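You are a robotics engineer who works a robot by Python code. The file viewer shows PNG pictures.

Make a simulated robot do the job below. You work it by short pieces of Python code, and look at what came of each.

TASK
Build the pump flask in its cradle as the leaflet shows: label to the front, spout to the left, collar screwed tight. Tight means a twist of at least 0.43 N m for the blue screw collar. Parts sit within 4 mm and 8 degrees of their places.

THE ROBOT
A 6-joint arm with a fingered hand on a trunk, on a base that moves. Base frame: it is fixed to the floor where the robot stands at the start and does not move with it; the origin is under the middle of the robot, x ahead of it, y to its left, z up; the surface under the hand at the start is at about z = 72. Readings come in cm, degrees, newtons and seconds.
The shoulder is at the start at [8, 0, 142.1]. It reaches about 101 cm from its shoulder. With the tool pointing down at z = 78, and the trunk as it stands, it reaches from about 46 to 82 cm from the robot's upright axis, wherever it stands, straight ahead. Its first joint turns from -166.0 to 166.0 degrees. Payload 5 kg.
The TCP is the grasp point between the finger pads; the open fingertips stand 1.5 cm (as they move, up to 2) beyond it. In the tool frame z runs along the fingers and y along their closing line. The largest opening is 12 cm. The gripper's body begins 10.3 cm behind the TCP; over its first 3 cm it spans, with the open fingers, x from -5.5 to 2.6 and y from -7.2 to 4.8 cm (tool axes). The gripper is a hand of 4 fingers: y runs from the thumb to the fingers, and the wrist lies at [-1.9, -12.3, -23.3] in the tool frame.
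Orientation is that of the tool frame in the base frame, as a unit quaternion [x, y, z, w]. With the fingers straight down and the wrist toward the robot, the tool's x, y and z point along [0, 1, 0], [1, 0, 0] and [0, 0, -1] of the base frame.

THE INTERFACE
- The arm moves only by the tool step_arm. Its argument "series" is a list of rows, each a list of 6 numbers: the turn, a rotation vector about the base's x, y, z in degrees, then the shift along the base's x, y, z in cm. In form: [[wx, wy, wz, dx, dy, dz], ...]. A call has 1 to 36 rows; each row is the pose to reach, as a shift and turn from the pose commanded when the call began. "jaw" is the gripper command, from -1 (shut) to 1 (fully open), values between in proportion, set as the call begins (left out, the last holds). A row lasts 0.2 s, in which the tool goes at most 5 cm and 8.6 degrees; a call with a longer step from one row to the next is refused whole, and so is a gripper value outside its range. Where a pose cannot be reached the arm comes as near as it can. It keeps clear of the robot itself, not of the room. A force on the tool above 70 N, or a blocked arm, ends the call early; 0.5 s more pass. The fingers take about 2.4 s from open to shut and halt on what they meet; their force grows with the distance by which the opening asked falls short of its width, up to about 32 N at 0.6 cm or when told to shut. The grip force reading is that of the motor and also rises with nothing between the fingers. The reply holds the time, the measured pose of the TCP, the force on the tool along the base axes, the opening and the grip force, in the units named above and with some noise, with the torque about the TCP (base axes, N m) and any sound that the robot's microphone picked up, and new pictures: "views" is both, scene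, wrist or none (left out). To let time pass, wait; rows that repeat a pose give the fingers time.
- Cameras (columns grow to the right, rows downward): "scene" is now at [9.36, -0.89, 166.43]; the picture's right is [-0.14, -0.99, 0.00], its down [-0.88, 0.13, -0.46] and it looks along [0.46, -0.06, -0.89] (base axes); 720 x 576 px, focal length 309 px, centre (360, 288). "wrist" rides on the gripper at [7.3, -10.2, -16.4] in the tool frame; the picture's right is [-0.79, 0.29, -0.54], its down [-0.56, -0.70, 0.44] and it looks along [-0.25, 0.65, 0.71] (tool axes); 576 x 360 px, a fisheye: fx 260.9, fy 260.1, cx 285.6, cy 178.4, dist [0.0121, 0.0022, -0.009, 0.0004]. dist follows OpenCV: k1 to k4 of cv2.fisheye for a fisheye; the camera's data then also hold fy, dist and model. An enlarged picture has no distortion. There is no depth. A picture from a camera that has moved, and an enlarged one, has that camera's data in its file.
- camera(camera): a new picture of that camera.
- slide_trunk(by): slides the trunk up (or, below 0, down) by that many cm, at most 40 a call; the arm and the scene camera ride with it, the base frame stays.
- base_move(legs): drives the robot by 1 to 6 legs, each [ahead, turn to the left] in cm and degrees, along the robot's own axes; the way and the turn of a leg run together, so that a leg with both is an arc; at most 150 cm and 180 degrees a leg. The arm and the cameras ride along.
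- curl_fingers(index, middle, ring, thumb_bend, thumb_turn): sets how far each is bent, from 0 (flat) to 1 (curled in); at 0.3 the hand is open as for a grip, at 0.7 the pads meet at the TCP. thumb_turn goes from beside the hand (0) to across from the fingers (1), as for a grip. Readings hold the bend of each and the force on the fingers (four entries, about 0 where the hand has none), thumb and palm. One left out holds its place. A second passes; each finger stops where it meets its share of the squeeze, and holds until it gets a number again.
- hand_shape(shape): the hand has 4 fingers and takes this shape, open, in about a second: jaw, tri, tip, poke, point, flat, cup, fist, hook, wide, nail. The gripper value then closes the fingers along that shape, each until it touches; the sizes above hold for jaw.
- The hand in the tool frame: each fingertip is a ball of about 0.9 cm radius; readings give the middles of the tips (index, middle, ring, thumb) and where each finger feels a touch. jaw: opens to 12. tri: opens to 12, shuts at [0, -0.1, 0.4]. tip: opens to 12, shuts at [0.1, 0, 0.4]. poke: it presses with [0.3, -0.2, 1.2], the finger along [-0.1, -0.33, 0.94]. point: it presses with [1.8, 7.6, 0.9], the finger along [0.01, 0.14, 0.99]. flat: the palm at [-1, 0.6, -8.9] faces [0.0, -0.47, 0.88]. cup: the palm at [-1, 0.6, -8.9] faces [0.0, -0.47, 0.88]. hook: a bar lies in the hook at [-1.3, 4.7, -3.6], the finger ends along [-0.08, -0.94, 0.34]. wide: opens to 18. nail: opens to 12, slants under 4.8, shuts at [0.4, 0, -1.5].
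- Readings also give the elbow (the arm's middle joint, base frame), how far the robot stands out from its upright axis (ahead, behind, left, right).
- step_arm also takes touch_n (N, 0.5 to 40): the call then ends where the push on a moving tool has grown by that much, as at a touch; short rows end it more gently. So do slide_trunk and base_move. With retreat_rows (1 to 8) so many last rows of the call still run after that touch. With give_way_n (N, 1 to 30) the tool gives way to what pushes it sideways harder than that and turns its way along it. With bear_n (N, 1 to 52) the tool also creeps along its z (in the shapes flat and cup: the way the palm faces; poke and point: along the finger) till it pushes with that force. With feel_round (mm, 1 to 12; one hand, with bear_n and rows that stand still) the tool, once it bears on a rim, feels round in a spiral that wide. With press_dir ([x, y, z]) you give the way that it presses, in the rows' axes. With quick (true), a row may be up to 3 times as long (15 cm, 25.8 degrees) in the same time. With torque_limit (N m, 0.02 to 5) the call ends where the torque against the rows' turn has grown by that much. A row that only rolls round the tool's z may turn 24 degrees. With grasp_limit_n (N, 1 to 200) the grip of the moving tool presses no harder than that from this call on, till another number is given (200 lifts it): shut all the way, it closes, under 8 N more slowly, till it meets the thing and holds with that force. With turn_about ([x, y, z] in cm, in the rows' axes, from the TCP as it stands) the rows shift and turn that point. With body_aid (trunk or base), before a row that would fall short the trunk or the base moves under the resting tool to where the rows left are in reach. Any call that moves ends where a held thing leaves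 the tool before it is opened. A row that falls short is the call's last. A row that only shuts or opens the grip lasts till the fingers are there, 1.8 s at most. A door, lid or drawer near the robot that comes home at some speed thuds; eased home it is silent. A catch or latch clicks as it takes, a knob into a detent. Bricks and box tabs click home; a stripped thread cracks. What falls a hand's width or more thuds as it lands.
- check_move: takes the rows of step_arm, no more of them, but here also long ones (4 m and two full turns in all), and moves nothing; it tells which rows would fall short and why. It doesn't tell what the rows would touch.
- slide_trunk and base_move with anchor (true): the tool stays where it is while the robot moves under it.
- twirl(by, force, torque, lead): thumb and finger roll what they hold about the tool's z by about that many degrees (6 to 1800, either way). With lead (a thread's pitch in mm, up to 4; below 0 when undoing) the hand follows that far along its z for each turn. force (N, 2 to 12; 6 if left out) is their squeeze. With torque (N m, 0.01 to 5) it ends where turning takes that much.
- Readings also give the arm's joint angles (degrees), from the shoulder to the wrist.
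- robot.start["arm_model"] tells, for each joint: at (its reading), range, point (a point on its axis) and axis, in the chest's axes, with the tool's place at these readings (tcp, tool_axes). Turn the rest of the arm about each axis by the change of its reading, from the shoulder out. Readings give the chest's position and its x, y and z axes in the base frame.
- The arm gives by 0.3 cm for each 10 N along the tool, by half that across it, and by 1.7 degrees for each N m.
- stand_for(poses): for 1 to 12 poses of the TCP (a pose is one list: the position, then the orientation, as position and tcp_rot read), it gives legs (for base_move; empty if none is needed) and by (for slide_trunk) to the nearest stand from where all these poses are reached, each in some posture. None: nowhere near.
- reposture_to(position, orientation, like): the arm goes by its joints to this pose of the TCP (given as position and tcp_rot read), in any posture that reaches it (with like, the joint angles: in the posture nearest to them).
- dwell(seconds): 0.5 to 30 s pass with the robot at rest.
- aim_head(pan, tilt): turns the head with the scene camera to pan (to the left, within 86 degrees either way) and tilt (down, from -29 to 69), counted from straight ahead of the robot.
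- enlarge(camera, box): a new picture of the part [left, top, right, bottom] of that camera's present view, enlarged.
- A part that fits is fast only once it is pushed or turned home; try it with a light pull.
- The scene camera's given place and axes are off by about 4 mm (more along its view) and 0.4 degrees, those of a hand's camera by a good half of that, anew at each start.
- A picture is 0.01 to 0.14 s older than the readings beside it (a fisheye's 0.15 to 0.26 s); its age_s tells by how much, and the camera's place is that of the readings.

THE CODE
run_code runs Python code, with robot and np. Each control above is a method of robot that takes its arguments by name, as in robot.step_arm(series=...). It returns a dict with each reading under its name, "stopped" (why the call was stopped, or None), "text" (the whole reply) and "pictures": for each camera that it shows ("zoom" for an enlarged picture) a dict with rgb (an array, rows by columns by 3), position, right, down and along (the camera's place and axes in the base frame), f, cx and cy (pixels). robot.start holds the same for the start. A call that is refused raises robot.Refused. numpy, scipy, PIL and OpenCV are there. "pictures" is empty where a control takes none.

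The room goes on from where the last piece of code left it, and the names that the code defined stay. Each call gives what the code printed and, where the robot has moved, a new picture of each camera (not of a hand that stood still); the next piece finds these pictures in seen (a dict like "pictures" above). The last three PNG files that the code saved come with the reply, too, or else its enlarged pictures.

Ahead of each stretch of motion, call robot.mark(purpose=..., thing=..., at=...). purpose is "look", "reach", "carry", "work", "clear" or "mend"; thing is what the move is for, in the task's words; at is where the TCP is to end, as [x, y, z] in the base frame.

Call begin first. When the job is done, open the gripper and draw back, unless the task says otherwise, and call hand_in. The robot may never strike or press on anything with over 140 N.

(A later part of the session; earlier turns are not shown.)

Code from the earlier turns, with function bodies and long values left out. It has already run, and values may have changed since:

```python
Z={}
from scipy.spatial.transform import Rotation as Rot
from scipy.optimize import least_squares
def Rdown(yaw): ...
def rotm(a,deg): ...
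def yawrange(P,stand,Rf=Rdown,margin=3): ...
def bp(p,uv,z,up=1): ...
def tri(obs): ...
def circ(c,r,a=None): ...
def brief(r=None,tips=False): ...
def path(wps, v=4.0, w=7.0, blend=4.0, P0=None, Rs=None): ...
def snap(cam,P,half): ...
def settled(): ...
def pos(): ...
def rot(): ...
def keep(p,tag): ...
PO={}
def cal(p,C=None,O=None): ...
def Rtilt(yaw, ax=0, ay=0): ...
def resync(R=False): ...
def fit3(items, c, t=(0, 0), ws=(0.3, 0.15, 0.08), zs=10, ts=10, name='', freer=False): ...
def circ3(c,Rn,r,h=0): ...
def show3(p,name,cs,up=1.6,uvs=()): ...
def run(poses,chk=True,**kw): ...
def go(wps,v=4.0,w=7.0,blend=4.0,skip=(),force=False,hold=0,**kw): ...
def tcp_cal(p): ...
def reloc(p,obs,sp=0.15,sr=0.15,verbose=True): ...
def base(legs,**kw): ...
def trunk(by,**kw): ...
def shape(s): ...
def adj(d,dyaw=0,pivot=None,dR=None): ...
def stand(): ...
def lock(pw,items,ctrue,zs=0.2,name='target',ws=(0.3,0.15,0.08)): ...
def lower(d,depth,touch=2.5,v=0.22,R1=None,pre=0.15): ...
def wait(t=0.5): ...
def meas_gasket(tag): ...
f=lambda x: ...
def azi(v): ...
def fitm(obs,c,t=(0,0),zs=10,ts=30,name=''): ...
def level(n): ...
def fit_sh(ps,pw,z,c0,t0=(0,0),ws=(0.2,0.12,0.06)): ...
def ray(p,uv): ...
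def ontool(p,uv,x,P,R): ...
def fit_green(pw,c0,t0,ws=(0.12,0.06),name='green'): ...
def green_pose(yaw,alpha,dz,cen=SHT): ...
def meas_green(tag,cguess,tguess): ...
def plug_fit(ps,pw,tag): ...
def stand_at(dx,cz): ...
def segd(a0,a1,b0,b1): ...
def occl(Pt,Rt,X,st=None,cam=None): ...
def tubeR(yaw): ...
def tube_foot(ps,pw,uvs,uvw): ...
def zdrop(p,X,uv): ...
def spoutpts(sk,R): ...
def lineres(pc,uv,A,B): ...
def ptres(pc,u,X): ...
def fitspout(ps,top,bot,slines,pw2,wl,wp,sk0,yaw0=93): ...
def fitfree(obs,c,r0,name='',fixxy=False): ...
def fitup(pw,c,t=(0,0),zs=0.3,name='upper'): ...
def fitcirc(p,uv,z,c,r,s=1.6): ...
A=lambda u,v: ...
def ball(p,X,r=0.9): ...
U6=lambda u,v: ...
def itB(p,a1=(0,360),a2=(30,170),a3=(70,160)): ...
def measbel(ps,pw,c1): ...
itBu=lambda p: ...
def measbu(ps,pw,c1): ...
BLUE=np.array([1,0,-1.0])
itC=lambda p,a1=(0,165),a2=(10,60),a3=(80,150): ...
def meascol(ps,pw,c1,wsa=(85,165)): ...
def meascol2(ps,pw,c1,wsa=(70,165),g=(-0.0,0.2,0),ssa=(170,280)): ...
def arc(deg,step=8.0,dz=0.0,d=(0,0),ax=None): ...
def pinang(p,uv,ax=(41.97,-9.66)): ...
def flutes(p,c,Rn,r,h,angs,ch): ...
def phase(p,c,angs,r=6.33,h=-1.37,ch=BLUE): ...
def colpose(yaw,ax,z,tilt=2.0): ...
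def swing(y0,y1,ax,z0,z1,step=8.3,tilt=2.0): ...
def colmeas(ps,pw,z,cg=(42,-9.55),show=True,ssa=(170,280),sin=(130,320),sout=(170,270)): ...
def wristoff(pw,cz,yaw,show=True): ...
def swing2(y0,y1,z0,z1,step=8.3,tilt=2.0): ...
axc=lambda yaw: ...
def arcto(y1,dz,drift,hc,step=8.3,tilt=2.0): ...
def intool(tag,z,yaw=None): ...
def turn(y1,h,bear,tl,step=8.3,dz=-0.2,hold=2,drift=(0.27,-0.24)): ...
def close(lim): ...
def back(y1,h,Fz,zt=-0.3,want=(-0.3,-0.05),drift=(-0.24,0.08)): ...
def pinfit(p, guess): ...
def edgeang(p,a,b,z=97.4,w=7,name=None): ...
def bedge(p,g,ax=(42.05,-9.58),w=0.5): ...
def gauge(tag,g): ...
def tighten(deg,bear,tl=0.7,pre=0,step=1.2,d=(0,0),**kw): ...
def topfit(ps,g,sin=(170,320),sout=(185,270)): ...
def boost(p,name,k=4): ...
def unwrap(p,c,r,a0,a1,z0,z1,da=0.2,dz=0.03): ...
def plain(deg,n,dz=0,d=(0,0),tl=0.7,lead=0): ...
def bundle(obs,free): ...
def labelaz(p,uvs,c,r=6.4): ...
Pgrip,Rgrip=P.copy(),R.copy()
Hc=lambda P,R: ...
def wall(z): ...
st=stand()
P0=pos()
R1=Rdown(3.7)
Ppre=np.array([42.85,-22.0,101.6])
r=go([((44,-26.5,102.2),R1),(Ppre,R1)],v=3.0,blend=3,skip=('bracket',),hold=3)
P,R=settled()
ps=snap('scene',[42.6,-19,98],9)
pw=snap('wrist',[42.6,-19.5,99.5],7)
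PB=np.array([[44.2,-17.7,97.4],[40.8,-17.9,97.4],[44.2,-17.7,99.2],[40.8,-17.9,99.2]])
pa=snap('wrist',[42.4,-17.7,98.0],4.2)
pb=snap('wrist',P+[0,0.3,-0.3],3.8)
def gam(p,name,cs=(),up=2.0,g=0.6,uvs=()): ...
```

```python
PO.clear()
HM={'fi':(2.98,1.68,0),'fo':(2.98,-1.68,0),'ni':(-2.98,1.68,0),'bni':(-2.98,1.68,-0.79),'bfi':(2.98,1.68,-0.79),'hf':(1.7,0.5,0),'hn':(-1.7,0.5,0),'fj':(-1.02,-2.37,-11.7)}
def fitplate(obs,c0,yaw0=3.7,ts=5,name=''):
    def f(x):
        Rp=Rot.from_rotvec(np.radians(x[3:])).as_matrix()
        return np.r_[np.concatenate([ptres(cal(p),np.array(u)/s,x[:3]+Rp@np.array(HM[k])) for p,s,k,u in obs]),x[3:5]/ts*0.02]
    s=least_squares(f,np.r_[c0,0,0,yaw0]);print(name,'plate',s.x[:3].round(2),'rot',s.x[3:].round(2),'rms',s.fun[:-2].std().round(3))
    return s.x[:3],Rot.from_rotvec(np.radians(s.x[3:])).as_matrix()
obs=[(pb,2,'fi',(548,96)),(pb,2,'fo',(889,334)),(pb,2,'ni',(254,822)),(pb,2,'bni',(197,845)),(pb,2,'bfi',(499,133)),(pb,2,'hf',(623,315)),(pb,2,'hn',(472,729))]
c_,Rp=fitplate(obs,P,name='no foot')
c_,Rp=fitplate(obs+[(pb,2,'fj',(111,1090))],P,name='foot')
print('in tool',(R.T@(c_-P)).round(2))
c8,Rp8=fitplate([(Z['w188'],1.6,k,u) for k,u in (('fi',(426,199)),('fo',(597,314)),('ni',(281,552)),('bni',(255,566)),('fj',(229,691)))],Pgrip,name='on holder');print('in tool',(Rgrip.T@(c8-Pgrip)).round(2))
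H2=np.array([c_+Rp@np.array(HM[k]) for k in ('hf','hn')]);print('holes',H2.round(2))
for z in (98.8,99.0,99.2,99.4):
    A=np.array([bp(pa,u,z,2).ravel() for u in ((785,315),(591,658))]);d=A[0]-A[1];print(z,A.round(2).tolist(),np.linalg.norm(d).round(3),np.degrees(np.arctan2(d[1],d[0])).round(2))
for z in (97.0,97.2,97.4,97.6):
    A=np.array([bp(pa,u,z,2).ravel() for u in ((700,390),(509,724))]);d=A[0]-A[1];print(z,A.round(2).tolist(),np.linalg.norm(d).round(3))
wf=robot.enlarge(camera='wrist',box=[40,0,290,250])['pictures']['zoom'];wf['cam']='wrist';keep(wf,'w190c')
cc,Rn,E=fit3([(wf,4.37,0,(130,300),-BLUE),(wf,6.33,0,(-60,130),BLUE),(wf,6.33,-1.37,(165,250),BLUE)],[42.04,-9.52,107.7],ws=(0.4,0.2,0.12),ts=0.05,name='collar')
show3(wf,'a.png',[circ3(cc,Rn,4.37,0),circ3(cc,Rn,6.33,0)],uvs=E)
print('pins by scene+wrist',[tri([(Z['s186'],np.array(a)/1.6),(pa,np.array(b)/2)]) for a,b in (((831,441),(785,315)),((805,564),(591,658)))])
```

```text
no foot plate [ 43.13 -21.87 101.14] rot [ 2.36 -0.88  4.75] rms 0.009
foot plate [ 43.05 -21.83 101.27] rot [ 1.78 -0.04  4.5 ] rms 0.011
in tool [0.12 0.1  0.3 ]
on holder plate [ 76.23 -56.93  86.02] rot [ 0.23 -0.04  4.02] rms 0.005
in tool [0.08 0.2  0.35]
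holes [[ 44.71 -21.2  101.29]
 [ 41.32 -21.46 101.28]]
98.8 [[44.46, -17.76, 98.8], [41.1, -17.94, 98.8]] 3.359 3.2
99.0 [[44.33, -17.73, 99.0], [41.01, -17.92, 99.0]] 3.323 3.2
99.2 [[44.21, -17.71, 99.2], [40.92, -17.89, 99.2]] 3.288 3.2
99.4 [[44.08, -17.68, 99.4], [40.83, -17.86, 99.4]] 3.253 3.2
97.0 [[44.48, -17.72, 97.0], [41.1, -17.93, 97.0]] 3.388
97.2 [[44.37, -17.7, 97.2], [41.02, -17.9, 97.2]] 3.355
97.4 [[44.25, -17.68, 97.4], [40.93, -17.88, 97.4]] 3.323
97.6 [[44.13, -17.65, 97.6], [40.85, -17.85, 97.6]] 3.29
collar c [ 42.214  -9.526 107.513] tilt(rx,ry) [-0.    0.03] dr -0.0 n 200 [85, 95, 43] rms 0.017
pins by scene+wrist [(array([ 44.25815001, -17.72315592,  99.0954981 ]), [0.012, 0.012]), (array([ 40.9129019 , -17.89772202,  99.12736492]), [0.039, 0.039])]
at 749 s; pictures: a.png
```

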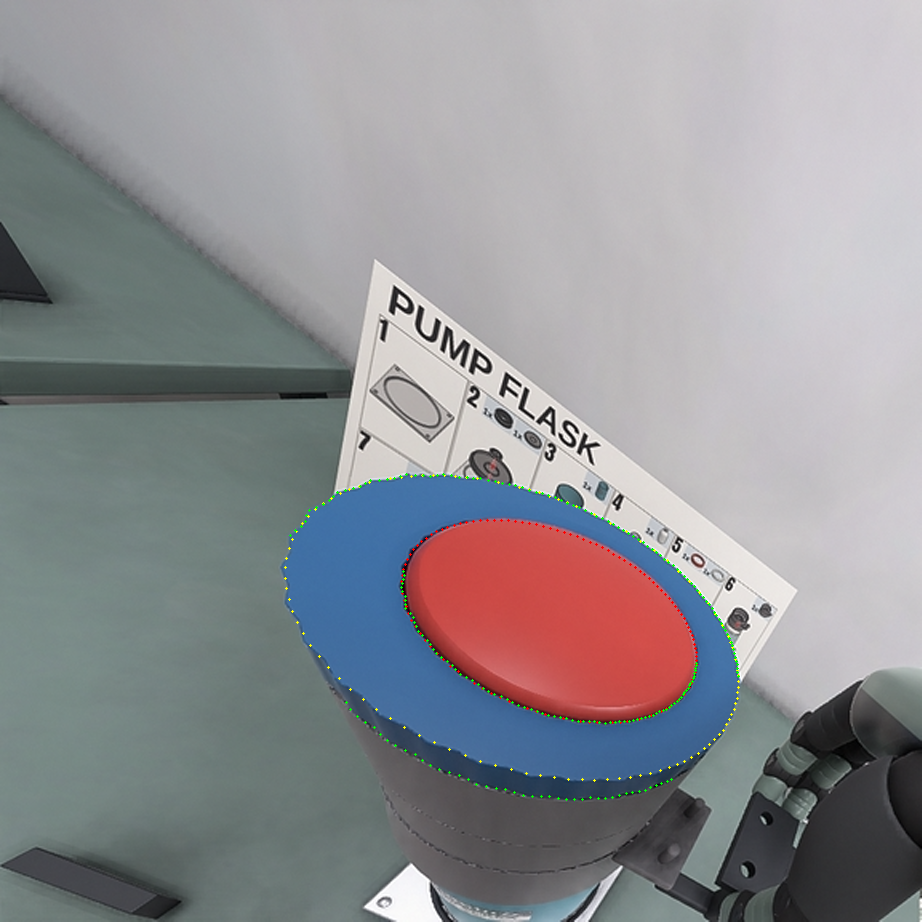

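```python
A=np.array([bp(pa,u,98.57,2).ravel() for u in ((785,315),(591,658))]);PINC=A.mean(0);PIN2=A.copy();print(np.linalg.norm(A[0]-A[1]).round(3))
cc0=cc.copy()   # collar centre in that same picture's frame
hb=c_+Rp@np.array([0,0.5,-0.79])          # holes' bottom centre
dR=rotm([0,0,1],3.3)@Rp.T;print('dR',np.degrees(Rot.from_matrix(dR).as_rotvec()).round(2))
HBT=R.T@(hb-P);RPT=R.T@Rp
resync(R=True)
tgt=PINC+[0,0,0.45]
P1,R1=adj(tgt-hb,pivot=hb,dR=dR);print(P1.round(2))
robot.mark(purpose='carry',thing='black handle',at=[float(P1[0]),float(P1[1]),98.3])
ps_=path([(P1+[0,-0.6,0.45],R1),(P1,R1)],v=0.7,w=1.5,blend=0.8)
r=run(ps_+[ps_[-1]]*3,touch_n=2.5);brief(r,True)
def hovermeas(tag):
    P,R=settled()
    wf=robot.enlarge(camera='wrist',box=[60,0,320,260])['pictures']['zoom'];wf['cam']='wrist';keep(wf,'w'+tag+'c')
    cc,Rn,E=fit3([(wf,4.37,0,(130,300),-BLUE),(wf,6.33,0,(-40,130),BLUE),(wf,6.33,-1.37,(165,250),BLUE)],cc0,ws=(0.4,0.2,0.12),ts=0.05,name='collar')
    show3(wf,'a.png',[circ3(cc,Rn,4.37,0),circ3(cc,Rn,6.33,0)],uvs=E)
    pins=PIN2+cc-cc0;hb=P+R@HBT
    pb=snap('wrist',P+[-0.5,0.8,-1.0],4.8);keep(pb,'w'+tag)
    Rp=R@RPT;c=hb-Rp@np.array([0,0.5,-0.79])
    gam(pb,'b.png',[np.vstack([circ(q,0.37) for q in pins]+[circ(q-[0,0,1.65],0.37) for q in pins]),np.array([c+Rp@np.array(v) for v in HM.values()])],g=0.7)
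    print('to go',(pins.mean(0)-hb).round(2),'rot',np.degrees(Rot.from_matrix(rotm([0,0,1],3.3)@Rp.T).as_rotvec()).round(2));return P,R,pins,hb,pb
P,R,pins,hb,pb=hovermeas('191')
```

```text
3.399
dR [-1.78 -0.01 -1.2 ]
[ 42.84 -18.49 100.11]
t751.6 p[42.94, -18.24, 100.15] yaw2.6 zax[-0.1 -1.5] F[0.3, 0.0, -0.7] T[0.01, 0.03, 0.0] w5.47 gf8.2 ff[4.3, 3.3, 0.1, 0.0, 7.9, 0.1] stop=None
   tips [[1.12, 3.5, 0.45], [-1.06, 3.52, 0.54], [-3.41, -0.46, -7.79], [-0.02, -3.9, 0.26]] bend [0.53, 0.52, 1.0, 0.52, 1.0]
   > mean force: [-0.13, 0.04, -0.69]
   > touch: [[1.07, 2.75, 0.5], [-1.17, 2.91, 0.49], -, [0.12, -2.99, 0.33]]
   > joints allow a turn about the tool's z of: [50.0, -90.0]
collar c [ 42.202  -9.524 107.576] tilt(rx,ry) [-0.01  0.03] dr -0.0 n 187 [85, 85, 43] rms 0.02
to go [ 0.03 -0.07 -0.5 ] rot [-0.22 -0.35 -0.13]
at 752 s; pictures: scene, wrist, a.png, b.png
```

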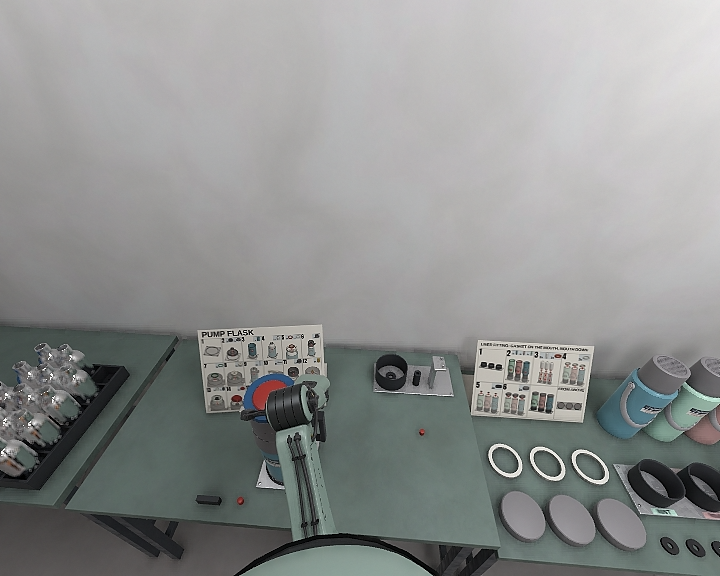

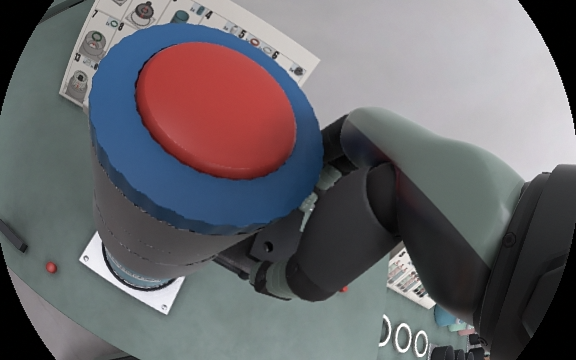

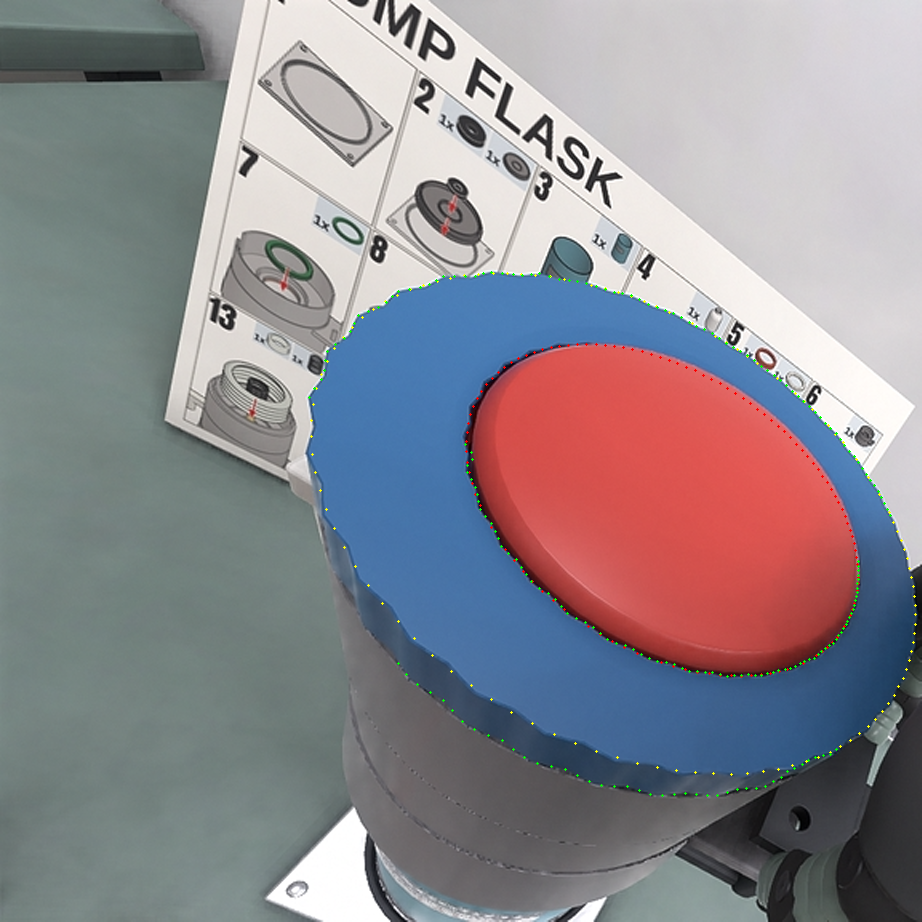

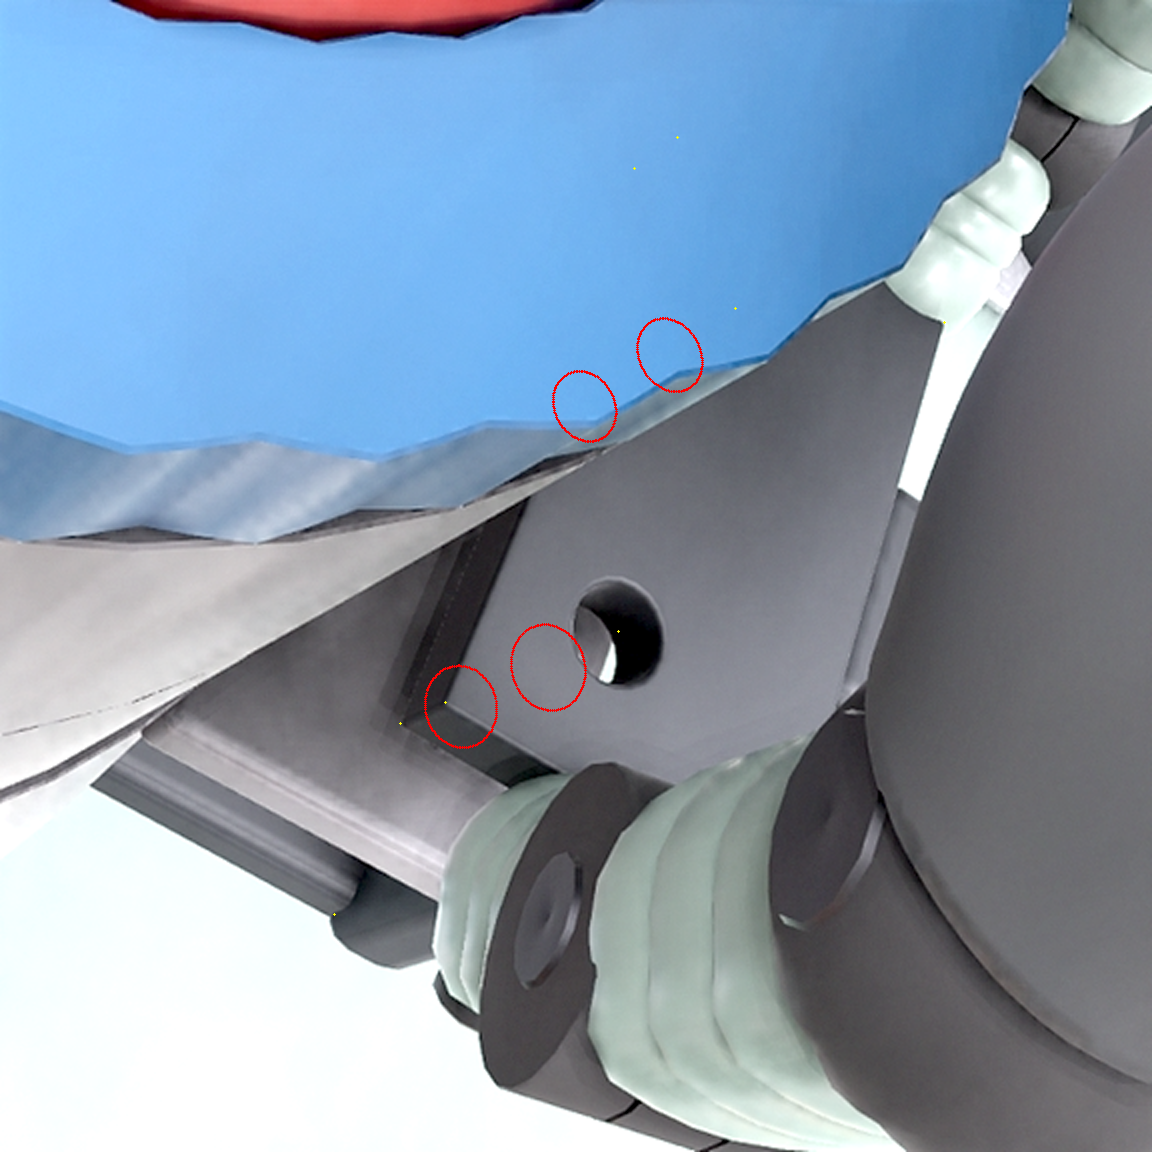

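```python
resync()
r=lower([0.02,-0.06,0],2.6,touch=3.0,v=0.2)
r=wait(0.5)
P,R,pins,hb,pb=hovermeas('192')
```

```text
t755.4 p[42.98, -18.35, 97.93] yaw2.6 zax[-0.1 -1.5] F[-0.5, -1.2, 0.5] T[0.03, -0.04, 0.01] w5.47 gf8.3 ff[4.0, 3.7, 0.1, 0.1, 7.8, 0.1] stop=stopped in row 16: the force on the tool changed by as much as was asked; the commanded pose now lies on the row's line, as far along as the tool got
   tips [[1.12, 3.5, 0.45], [-1.09, 3.5, 0.45], [-3.41, -0.46, -7.79], [-0.02, -3.9, 0.26]] bend [0.53, 0.53, 1.0, 0.52, 1.0]
   > touch: [[1.08, 2.88, 0.51], [-1.18, 2.84, 0.41], -, [0.06, -3.21, 0.28]]
   > joints allow a turn about the tool's z of: [50.0, -100.0]
   > stopped in row 16: the force on the tool changed by as much as was asked; the commanded pose now lies on the row's line, as far along as the tool got
   went [ 0.02 -0.08 -2.33]
t755.9 p[42.99, -18.34, 97.94] yaw2.6 zax[-0.1 -1.5] F[-0.4, -0.5, 0.9] T[0.02, -0.03, -0.08] w5.47 gf8.2 ff[3.9, 3.6, 0.0, 0.0, 8.0, 0.1] stop=None
   > mean force: [-0.08, -0.24, 0.47]
   > touch: [[1.16, 2.81, 0.5], [-1.09, 2.75, 0.34], -, [0.12, -3.19, 0.31]]
collar c [ 42.201  -9.546 107.445] tilt(rx,ry) [-0.    0.05] dr -0.0 n 183 [85, 79, 43] rms 0.02
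to go [-0.01 -0.02  1.69] rot [-0.25 -0.25 -0.1 ]
at 756 s; pictures: scene, wrist, a.png, b.png
```

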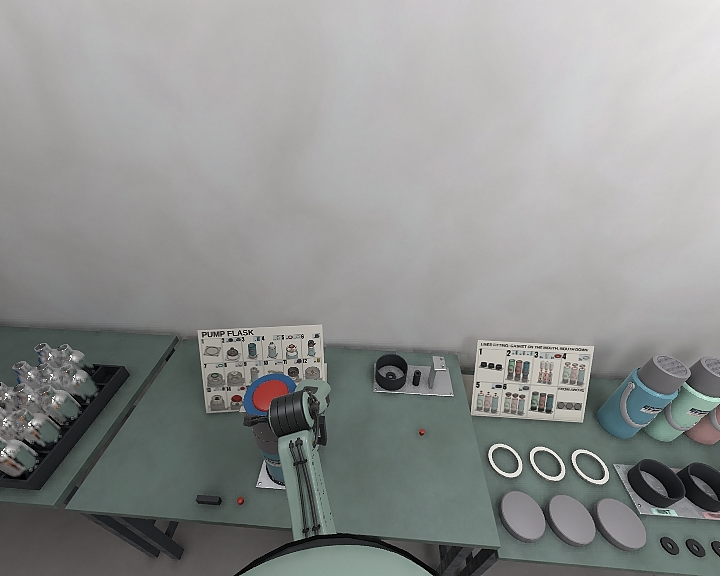

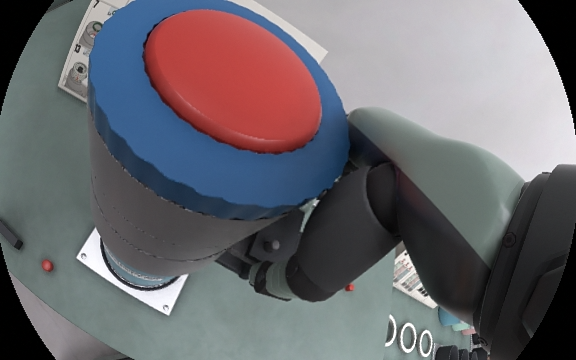

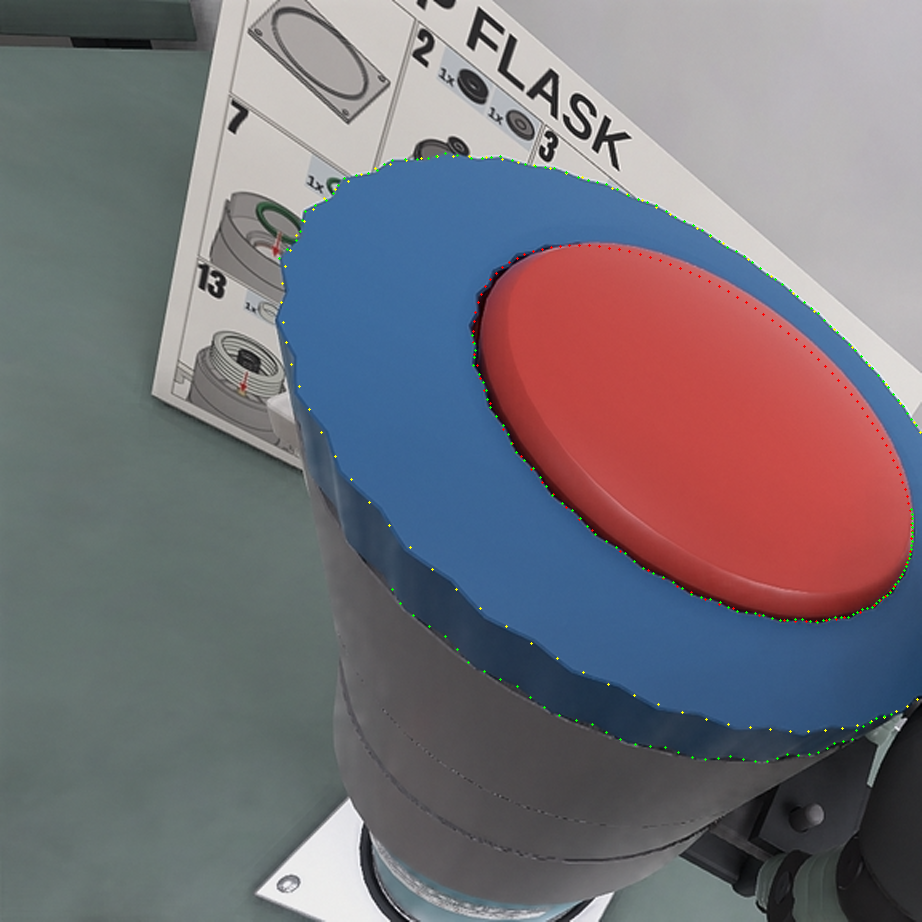

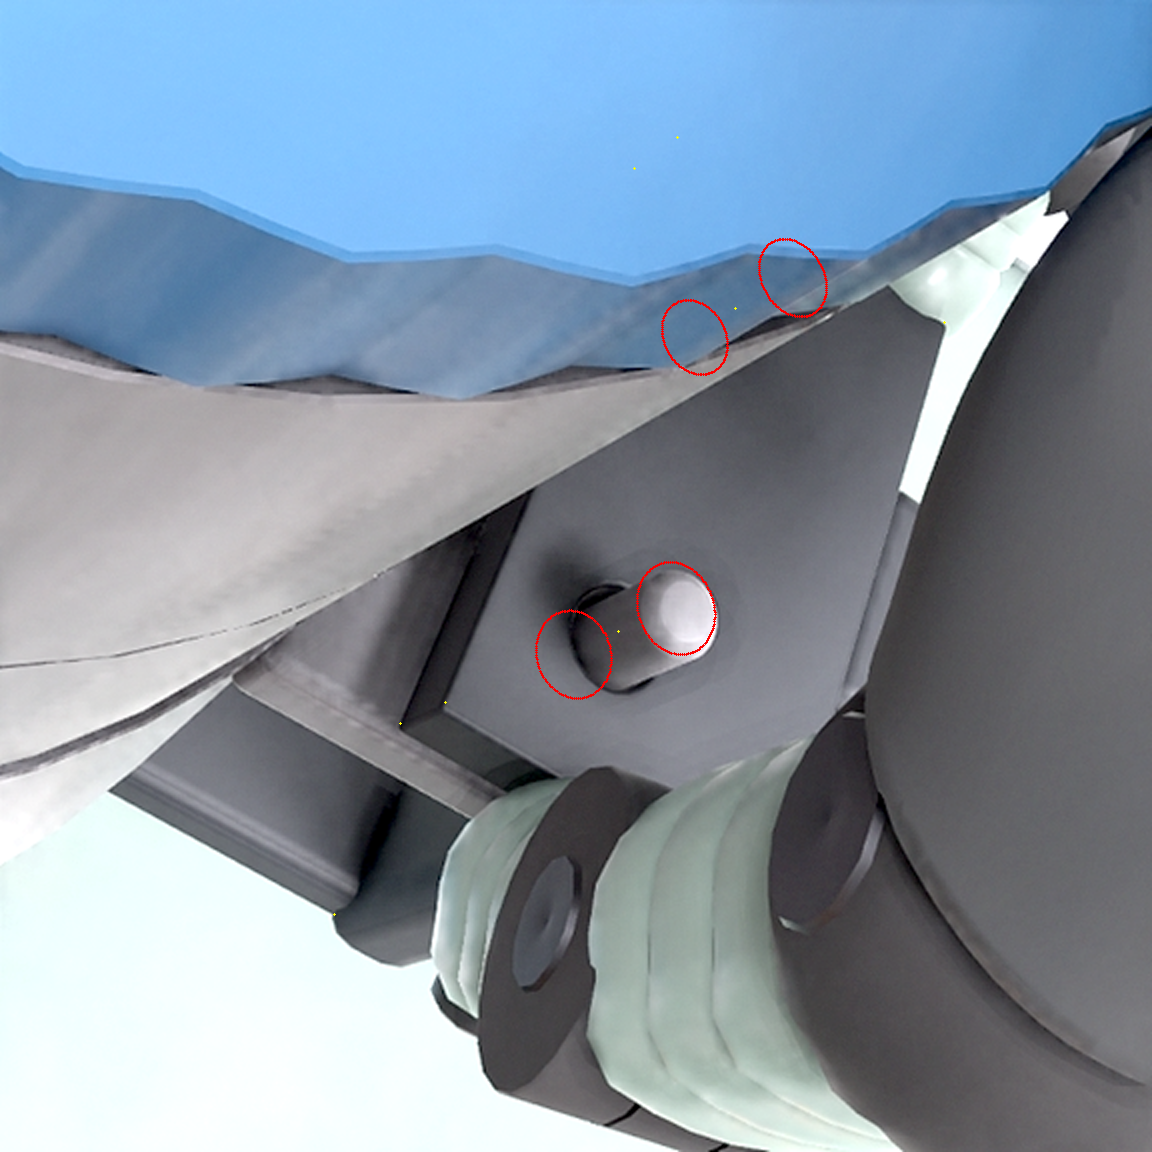

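```python
resync()
robot.mark(purpose='work',thing='black handle',at=[float(x) for x in pos()])
r=run([(pos(),rot())]*5,chk=False,bear_n=7,press_dir=[0,0,-1]);brief(r,True)
P,R,pins,hb,pb=hovermeas('193')
```

```text
t757.1 p[42.97, -18.4, 97.93] yaw2.6 zax[-0.1 -1.5] F[0.0, 1.2, 5.9] T[-0.02, 0.01, -0.01] w5.46 gf8.3 ff[4.0, 3.8, 0.0, 0.0, 8.5, 0.0] stop=None
   tips [[1.17, 3.45, 0.5], [-1.09, 3.5, 0.45], [-3.41, -0.46, -7.79], [-0.02, -3.9, 0.26]] bend [0.53, 0.53, 1.0, 0.52, 1.0]
   > mean force: [0.02, -0.2, 4.69]
   > touch: [[1.11, 2.72, 0.58], [-1.05, 2.77, 0.44], -, [0.03, -3.22, 0.34]]
   > joints allow a turn about the tool's z of: [60.0, -100.0]
collar c [ 42.15   -9.621 107.541] tilt(rx,ry) [-0.    0.06] dr -0.0 n 182 [85, 78, 43] rms 0.021
to go [-0.01 -0.03  1.77] rot [-0.22 -0.18 -0.11]
at 757 s; pictures: scene, wrist, a.png, b.png
```

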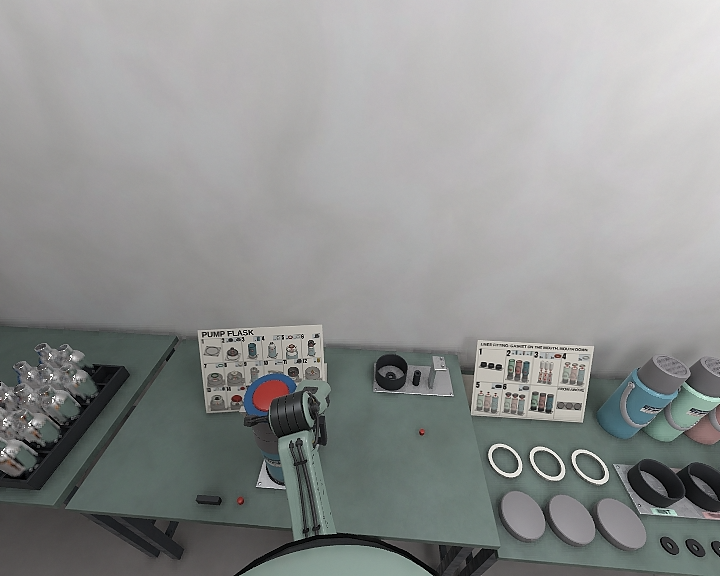

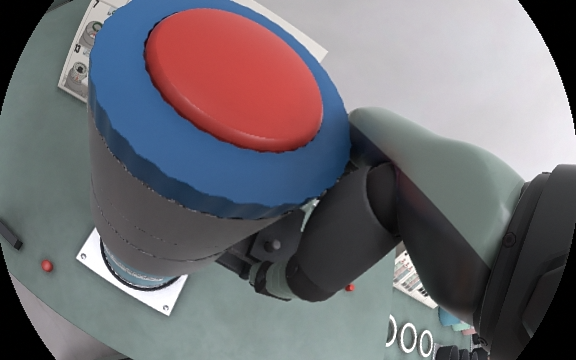

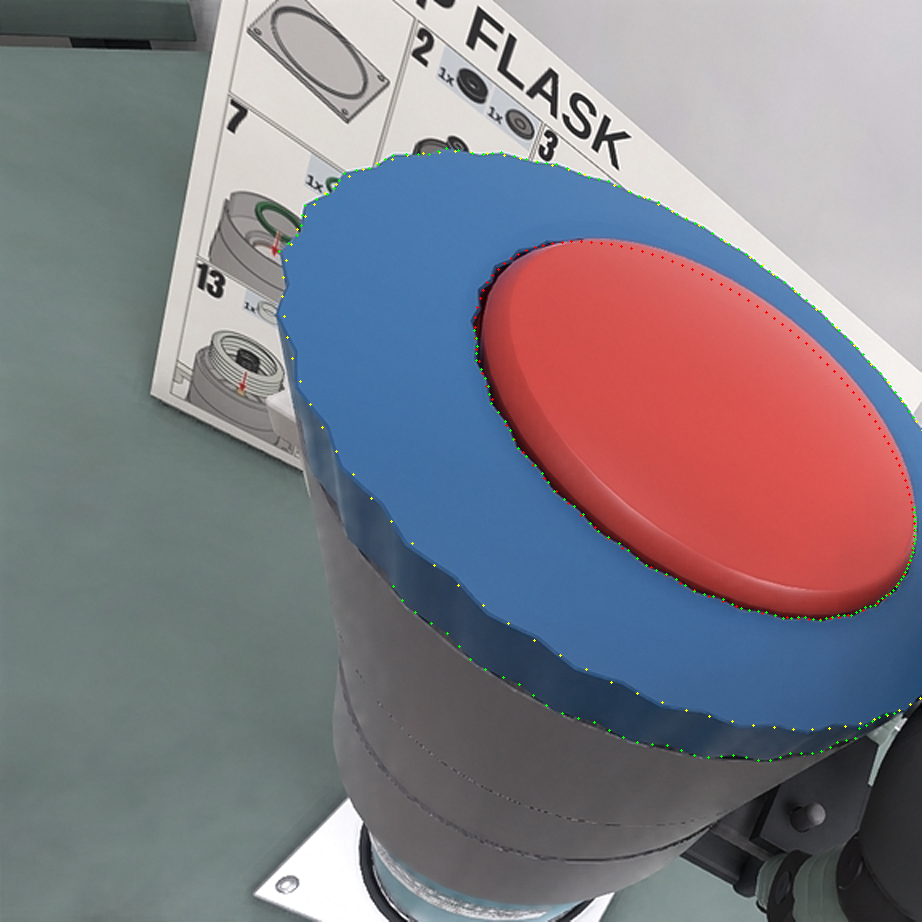

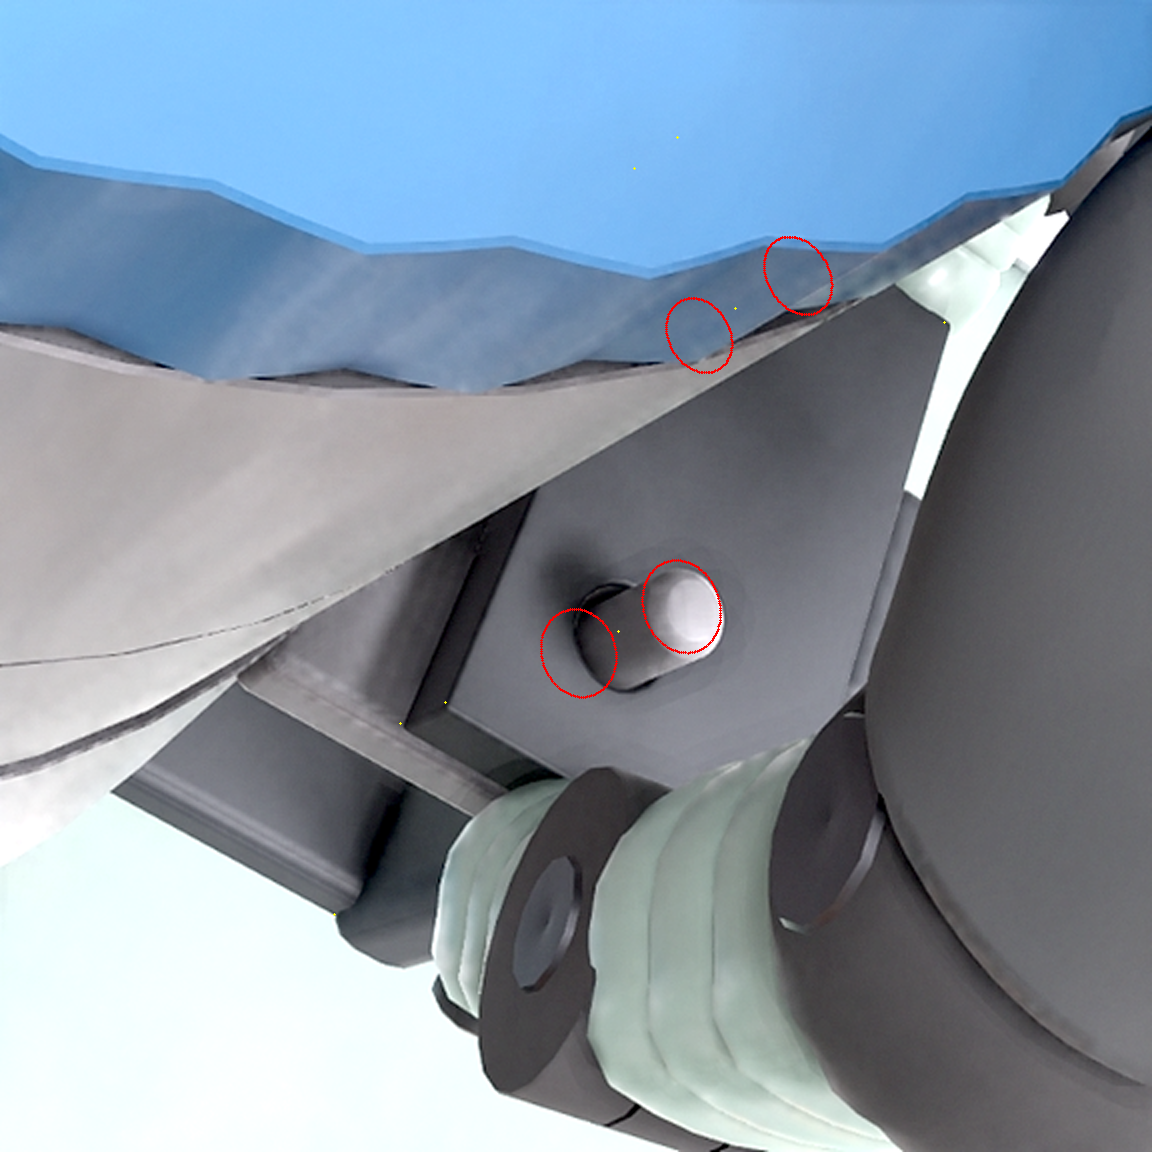

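```python
r=run([(pos(),rot())]*7,chk=False,bear_n=12,press_dir=[0,0,-1],grasp_limit_n=13);brief(r,True)
P,R,pins,hb,pb=hovermeas('194')
S=robot.camera(camera='scene')['pictures']['scene'];S['cam']='scene'
p=snap('scene',[56.6,-50.3,73],3);keep(p,'cap2S');show3(p,'a.png',[circ([56.6,-50.3,73.35],0.85)])
```

```text
t758.7 p[42.96, -18.33, 97.71] yaw2.6 zax[ 0.1 -1.4] F[-1.5, -1.2, 12.0] T[0.0, 0.05, 0.05] w5.43 gf12.6 ff[5.8, 5.4, 0.0, 0.0, 12.9, 0.1] stop=None
   tips [[1.03, 3.42, 0.4], [-1.08, 3.5, 0.33], [-3.41, -0.46, -7.79], [-0.02, -3.9, 0.26]] bend [0.53, 0.53, 1.0, 0.52, 1.0]
   > mean force: [-0.85, -0.44, 10.31]
   > touch: [[1.1, 2.81, 0.46], [-1.23, 2.83, 0.47], -, [-0.05, -3.19, 0.38]]
   > joints allow a turn about the tool's z of: [60.0, -100.0]
collar c [ 42.191  -9.583 107.464] tilt(rx,ry) [0.02 0.04] dr -0.0 n 173 [77, 78, 43] rms 0.02
to go [-0.04 -0.08  1.87] rot [-0.35 -0.06 -0.29]
at 759 s; pictures: scene, wrist, b.png, a.png
```

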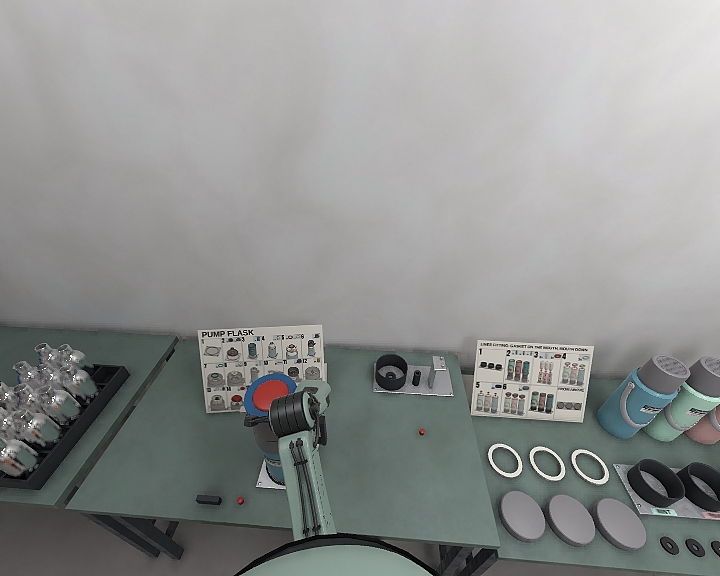

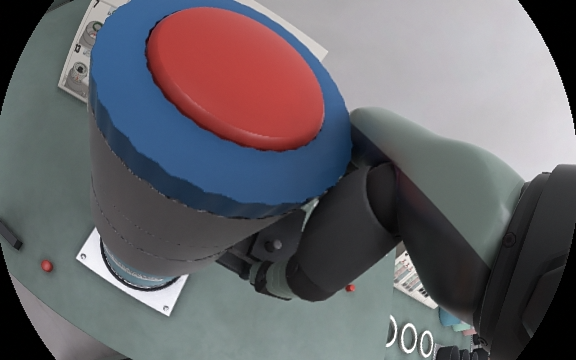

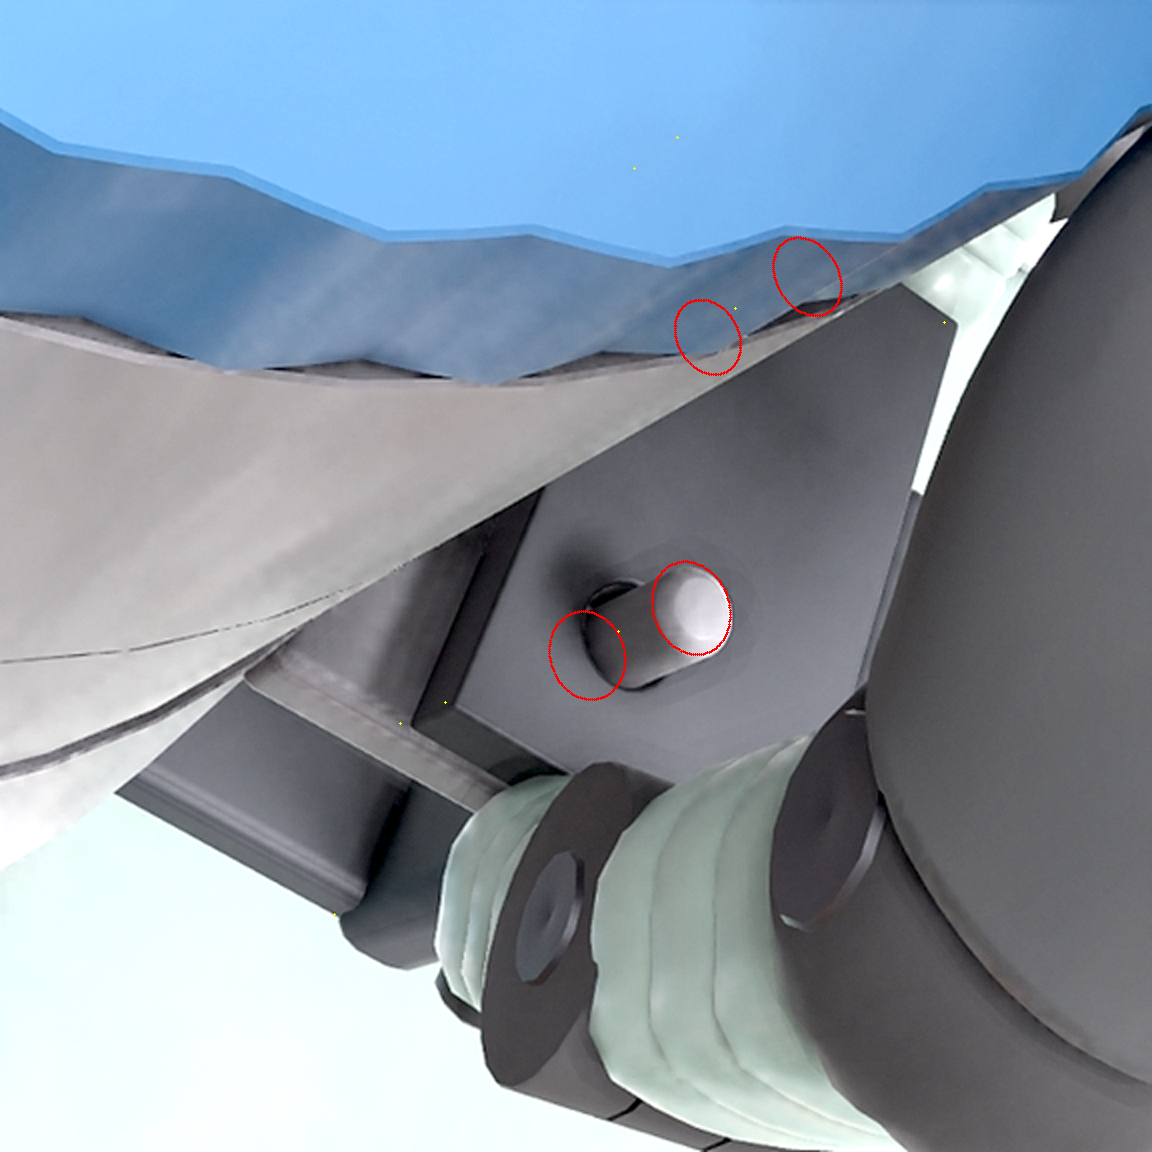

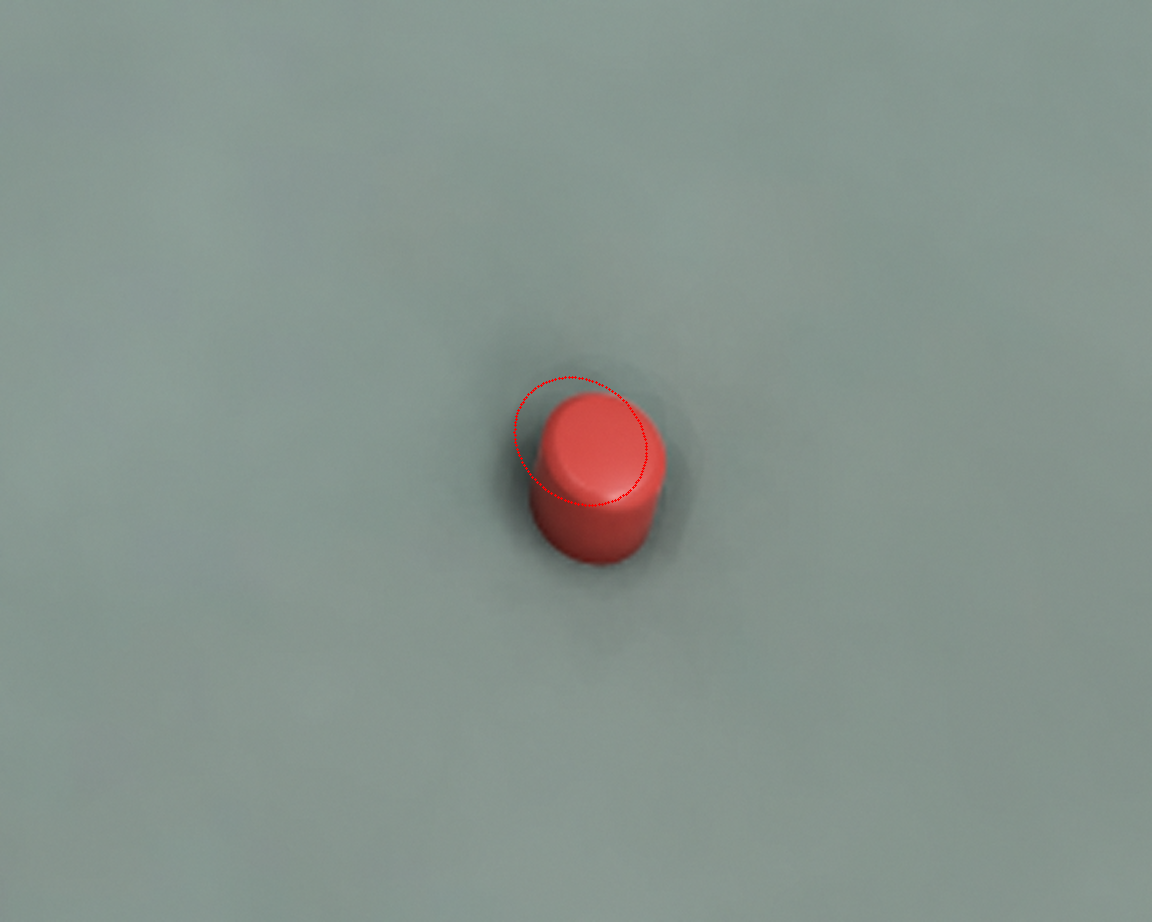

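```python
c2=bp(Z['cap2S'],(603,447),73.35,1.6).ravel();print('cap2',c2.round(2))
st=stand();print(st)
PN=np.array([40.8,-17.88,99.1]);PF=np.array([44.17,-17.68,99.1])
def los(P,R,X):
    cam=P+R@np.array([7.3,-10.2,-16.4]);L=cam+(X-cam)*np.linspace(0,1,80)[:,None];L=L[L[:,2]<107.8]
    return round((np.hypot(L[:,0]-42.05,L[:,1]+9.55)-6.4).min(),1)
for ay in (12,16,20):
    for nm,X,yaws in (('near',PN,(-28,-15)),('far',PF,(20,33,40))):
        for y in yaws:
            R=Rtilt(y,3,ay);print(ay,nm,y,[occl(X+[0,0,dz],R,X) for dz in (0.6,3)],'wrist los',los(X+[0,0,2],R,X))
    for nm,X,yaws in (('cap2',c2,(-40,-15,0)),('cap1',np.array([29.55,0.91,73.35]),(0,33))):
        for y in yaws:
            R=Rtilt(y,3,ay);print(ay,nm,y,[occl(X+[0,0,dz],R,X) for dz in (0.1,3)])
```

```text
cap2 [ 56.56 -50.59  73.35]
(-8.72, -38.1, np.float64(15.503868715486194), 146.77)
12 near -28 [([np.float64(16.6), np.float64(6.9), np.float64(1.3)], np.float64(12.9)), ([np.float64(16.6), np.float64(6.7), np.float64(2.4)], np.float64(14.7))] wrist los 0.2
12 near -15 [([np.float64(16.6), np.float64(4.1), np.float64(0.6)], np.float64(10.8)), ([np.float64(16.6), np.float64(3.7), np.float64(1.5)], np.float64(12.6))] wrist los 1.2
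12 far 20 [([np.float64(17.3), np.float64(5.8), np.float64(4.8)], np.float64(17.1)), ([np.float64(17.3), np.float64(5.6), np.float64(5.4)], np.float64(18.8))] wrist los 1.8
12 far 33 [([np.float64(17.3), np.float64(8.3), np.float64(5.7)], np.float64(20.2)), ([np.float64(17.3), np.float64(8.0), np.float64(6.7)], np.float64(21.8))] wrist los 2.0
12 far 40 [([np.float64(17.3), np.float64(9.3), np.float64(6.1)], np.float64(22.1)), ([np.float64(17.3), np.float64(9.0), np.float64(7.1)], np.float64(20.4))] wrist los 2.0
12 cap2 -40 [([np.float64(16.7), np.float64(2.9), np.float64(1.5)], np.float64(28.0)), ([np.float64(16.7), np.float64(1.4), np.float64(1.0)], np.float64(26.4))]
12 cap2 -15 [([np.float64(16.7), np.float64(6.9), np.float64(4.8)], np.float64(31.5)), ([np.float64(16.7), np.float64(6.7), np.float64(5.6)], np.float64(29.6))]
12 cap2 0 [([np.float64(16.7), np.float64(9.4), np.float64(5.7)], np.float64(36.7)), ([np.float64(16.7), np.float64(9.2), np.float64(6.7)], np.float64(34.3))]
12 cap1 0 [([np.float64(13.8), np.float64(7.7), np.float64(0.4)], np.float64(13.2)), ([np.float64(13.8), np.float64(7.2), np.float64(1.2)], np.float64(12.0))]
12 cap1 33 [([np.float64(13.8), np.float64(4.9), np.float64(2.4)], np.float64(11.0)), ([np.float64(13.8), np.float64(3.8), np.float64(2.2)], np.float64(9.9))]
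16 near -28 [([np.float64(16.6), np.float64(6.3), np.float64(0.5)], np.float64(10.7)), ([np.float64(16.6), np.float64(6.0), np.float64(1.5)], np.float64(12.5))] wrist los 0.7
16 near -15 [([np.float64(16.6), np.float64(3.9), np.float64(0.6)], np.float64(9.0)), ([np.float64(16.6), np.float64(3.1), np.float64(0.5)], np.float64(10.8))] wrist los 1.6
16 far 20 [([np.float64(17.3), np.float64(7.4), np.float64(5.4)], np.float64(17.1)), ([np.float64(17.3), np.float64(7.1), np.float64(6.1)], np.float64(18.8))] wrist los 1.9
16 far 33 [([np.float64(17.3), np.float64(9.6), np.float64(6.2)], np.float64(20.8)), ([np.float64(17.3), np.float64(9.3), np.float64(7.1)], np.float64(22.3))] wrist los 2.0
16 far 40 [([np.float64(17.3), np.float64(10.5), np.float64(6.5)], np.float64(23.0)), ([np.float64(17.3), np.float64(10.2), np.float64(7.5)], np.float64(19.7))] wrist los 2.0
16 cap2 -40 [([np.float64(16.7), np.float64(4.0), np.float64(2.7)], np.float64(27.3)), ([np.float64(16.7), np.float64(2.9), np.float64(2.3)], np.float64(25.7))]
16 cap2 -15 [([np.float64(16.7), np.float64(8.5), np.float64(5.3)], np.float64(32.4)), ([np.float64(16.7), np.float64(8.1), np.float64(6.2)], np.float64(30.3))]
16 cap2 0 [([np.float64(16.7), np.float64(10.6), np.float64(6.1)], np.float64(38.8)), ([np.float64(16.7), np.float64(10.3), np.float64(7.2)], np.float64(36.0))]
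16 cap1 0 [([np.float64(13.8), np.float64(7.6), np.float64(0.9)], np.float64(11.5)), ([np.float64(13.8), np.float64(6.9), np.float64(0.5)], np.float64(10.3))]
16 cap1 33 [([np.float64(13.8), np.float64(6.1), np.float64(3.3)], np.float64(10.8)), ([np.float64(13.8), np.float64(5.1), np.float64(3.2)], np.float64(9.6))]
20 near -28 [([np.float64(16.6), np.float64(6.1), np.float64(0.6)], np.float64(8.4)), ([np.float64(16.6), np.float64(5.5), np.float64(0.5)], np.float64(10.2))] wrist los 1.2
20 near -15 [([np.float64(16.6), np.float64(4.3), np.float64(1.6)], np.float64(7.2)), ([np.float64(16.6), np.float64(3.3), np.float64(0.9)], np.float64(8.9))] wrist los 1.8
20 far 20 [([np.float64(17.3), np.float64(8.8), np.float64(5.8)], np.float64(17.2)), ([np.float64(17.3), np.float64(8.6), np.float64(6.6)], np.float64(18.7))] wrist los 2.0
20 far 33 [([np.float64(17.3), np.float64(10.9), np.float64(6.6)], np.float64(21.3)), ([np.float64(17.3), np.float64(10.6), np.float64(7.4)], np.float64(22.4))] wrist los 2.0
20 far 40 [([np.float64(17.3), np.float64(11.7), np.float64(7.0)], np.float64(22.3)), ([np.float64(17.3), np.float64(11.4), np.float64(7.9)], np.float64(19.1))] wrist los 2.0
20 cap2 -40 [([np.float64(16.7), np.float64(5.4), np.float64(3.6)], np.float64(26.9)), ([np.float64(16.7), np.float64(4.4), np.float64(3.5)], np.float64(25.1))]
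20 cap2 -15 [([np.float64(16.7), np.float64(9.9), np.float64(5.7)], np.float64(33.5)), ([np.float64(16.7), np.float64(9.6), np.float64(6.6)], np.float64(31.2))]
20 cap2 0 [([np.float64(16.3), np.float64(11.6), np.float64(6.5)], np.float64(37.0)), ([np.float64(16.7), np.float64(11.4), np.float64(7.5)], np.float64(38.0))]
20 cap1 0 [([np.float64(13.8), np.float64(7.9), np.float64(1.6)], np.float64(10.1)), ([np.float64(13.8), np.float64(7.0), np.float64(0.7)], np.float64(8.8))]
20 cap1 33 [([np.float64(13.8), np.float64(7.5), np.float64(4.0)], np.float64(10.9)), ([np.float64(13.8), np.float64(6.5), np.float64(4.1)], np.float64(9.6))]
at 759 s; pictures: none, as the robot has not moved
```

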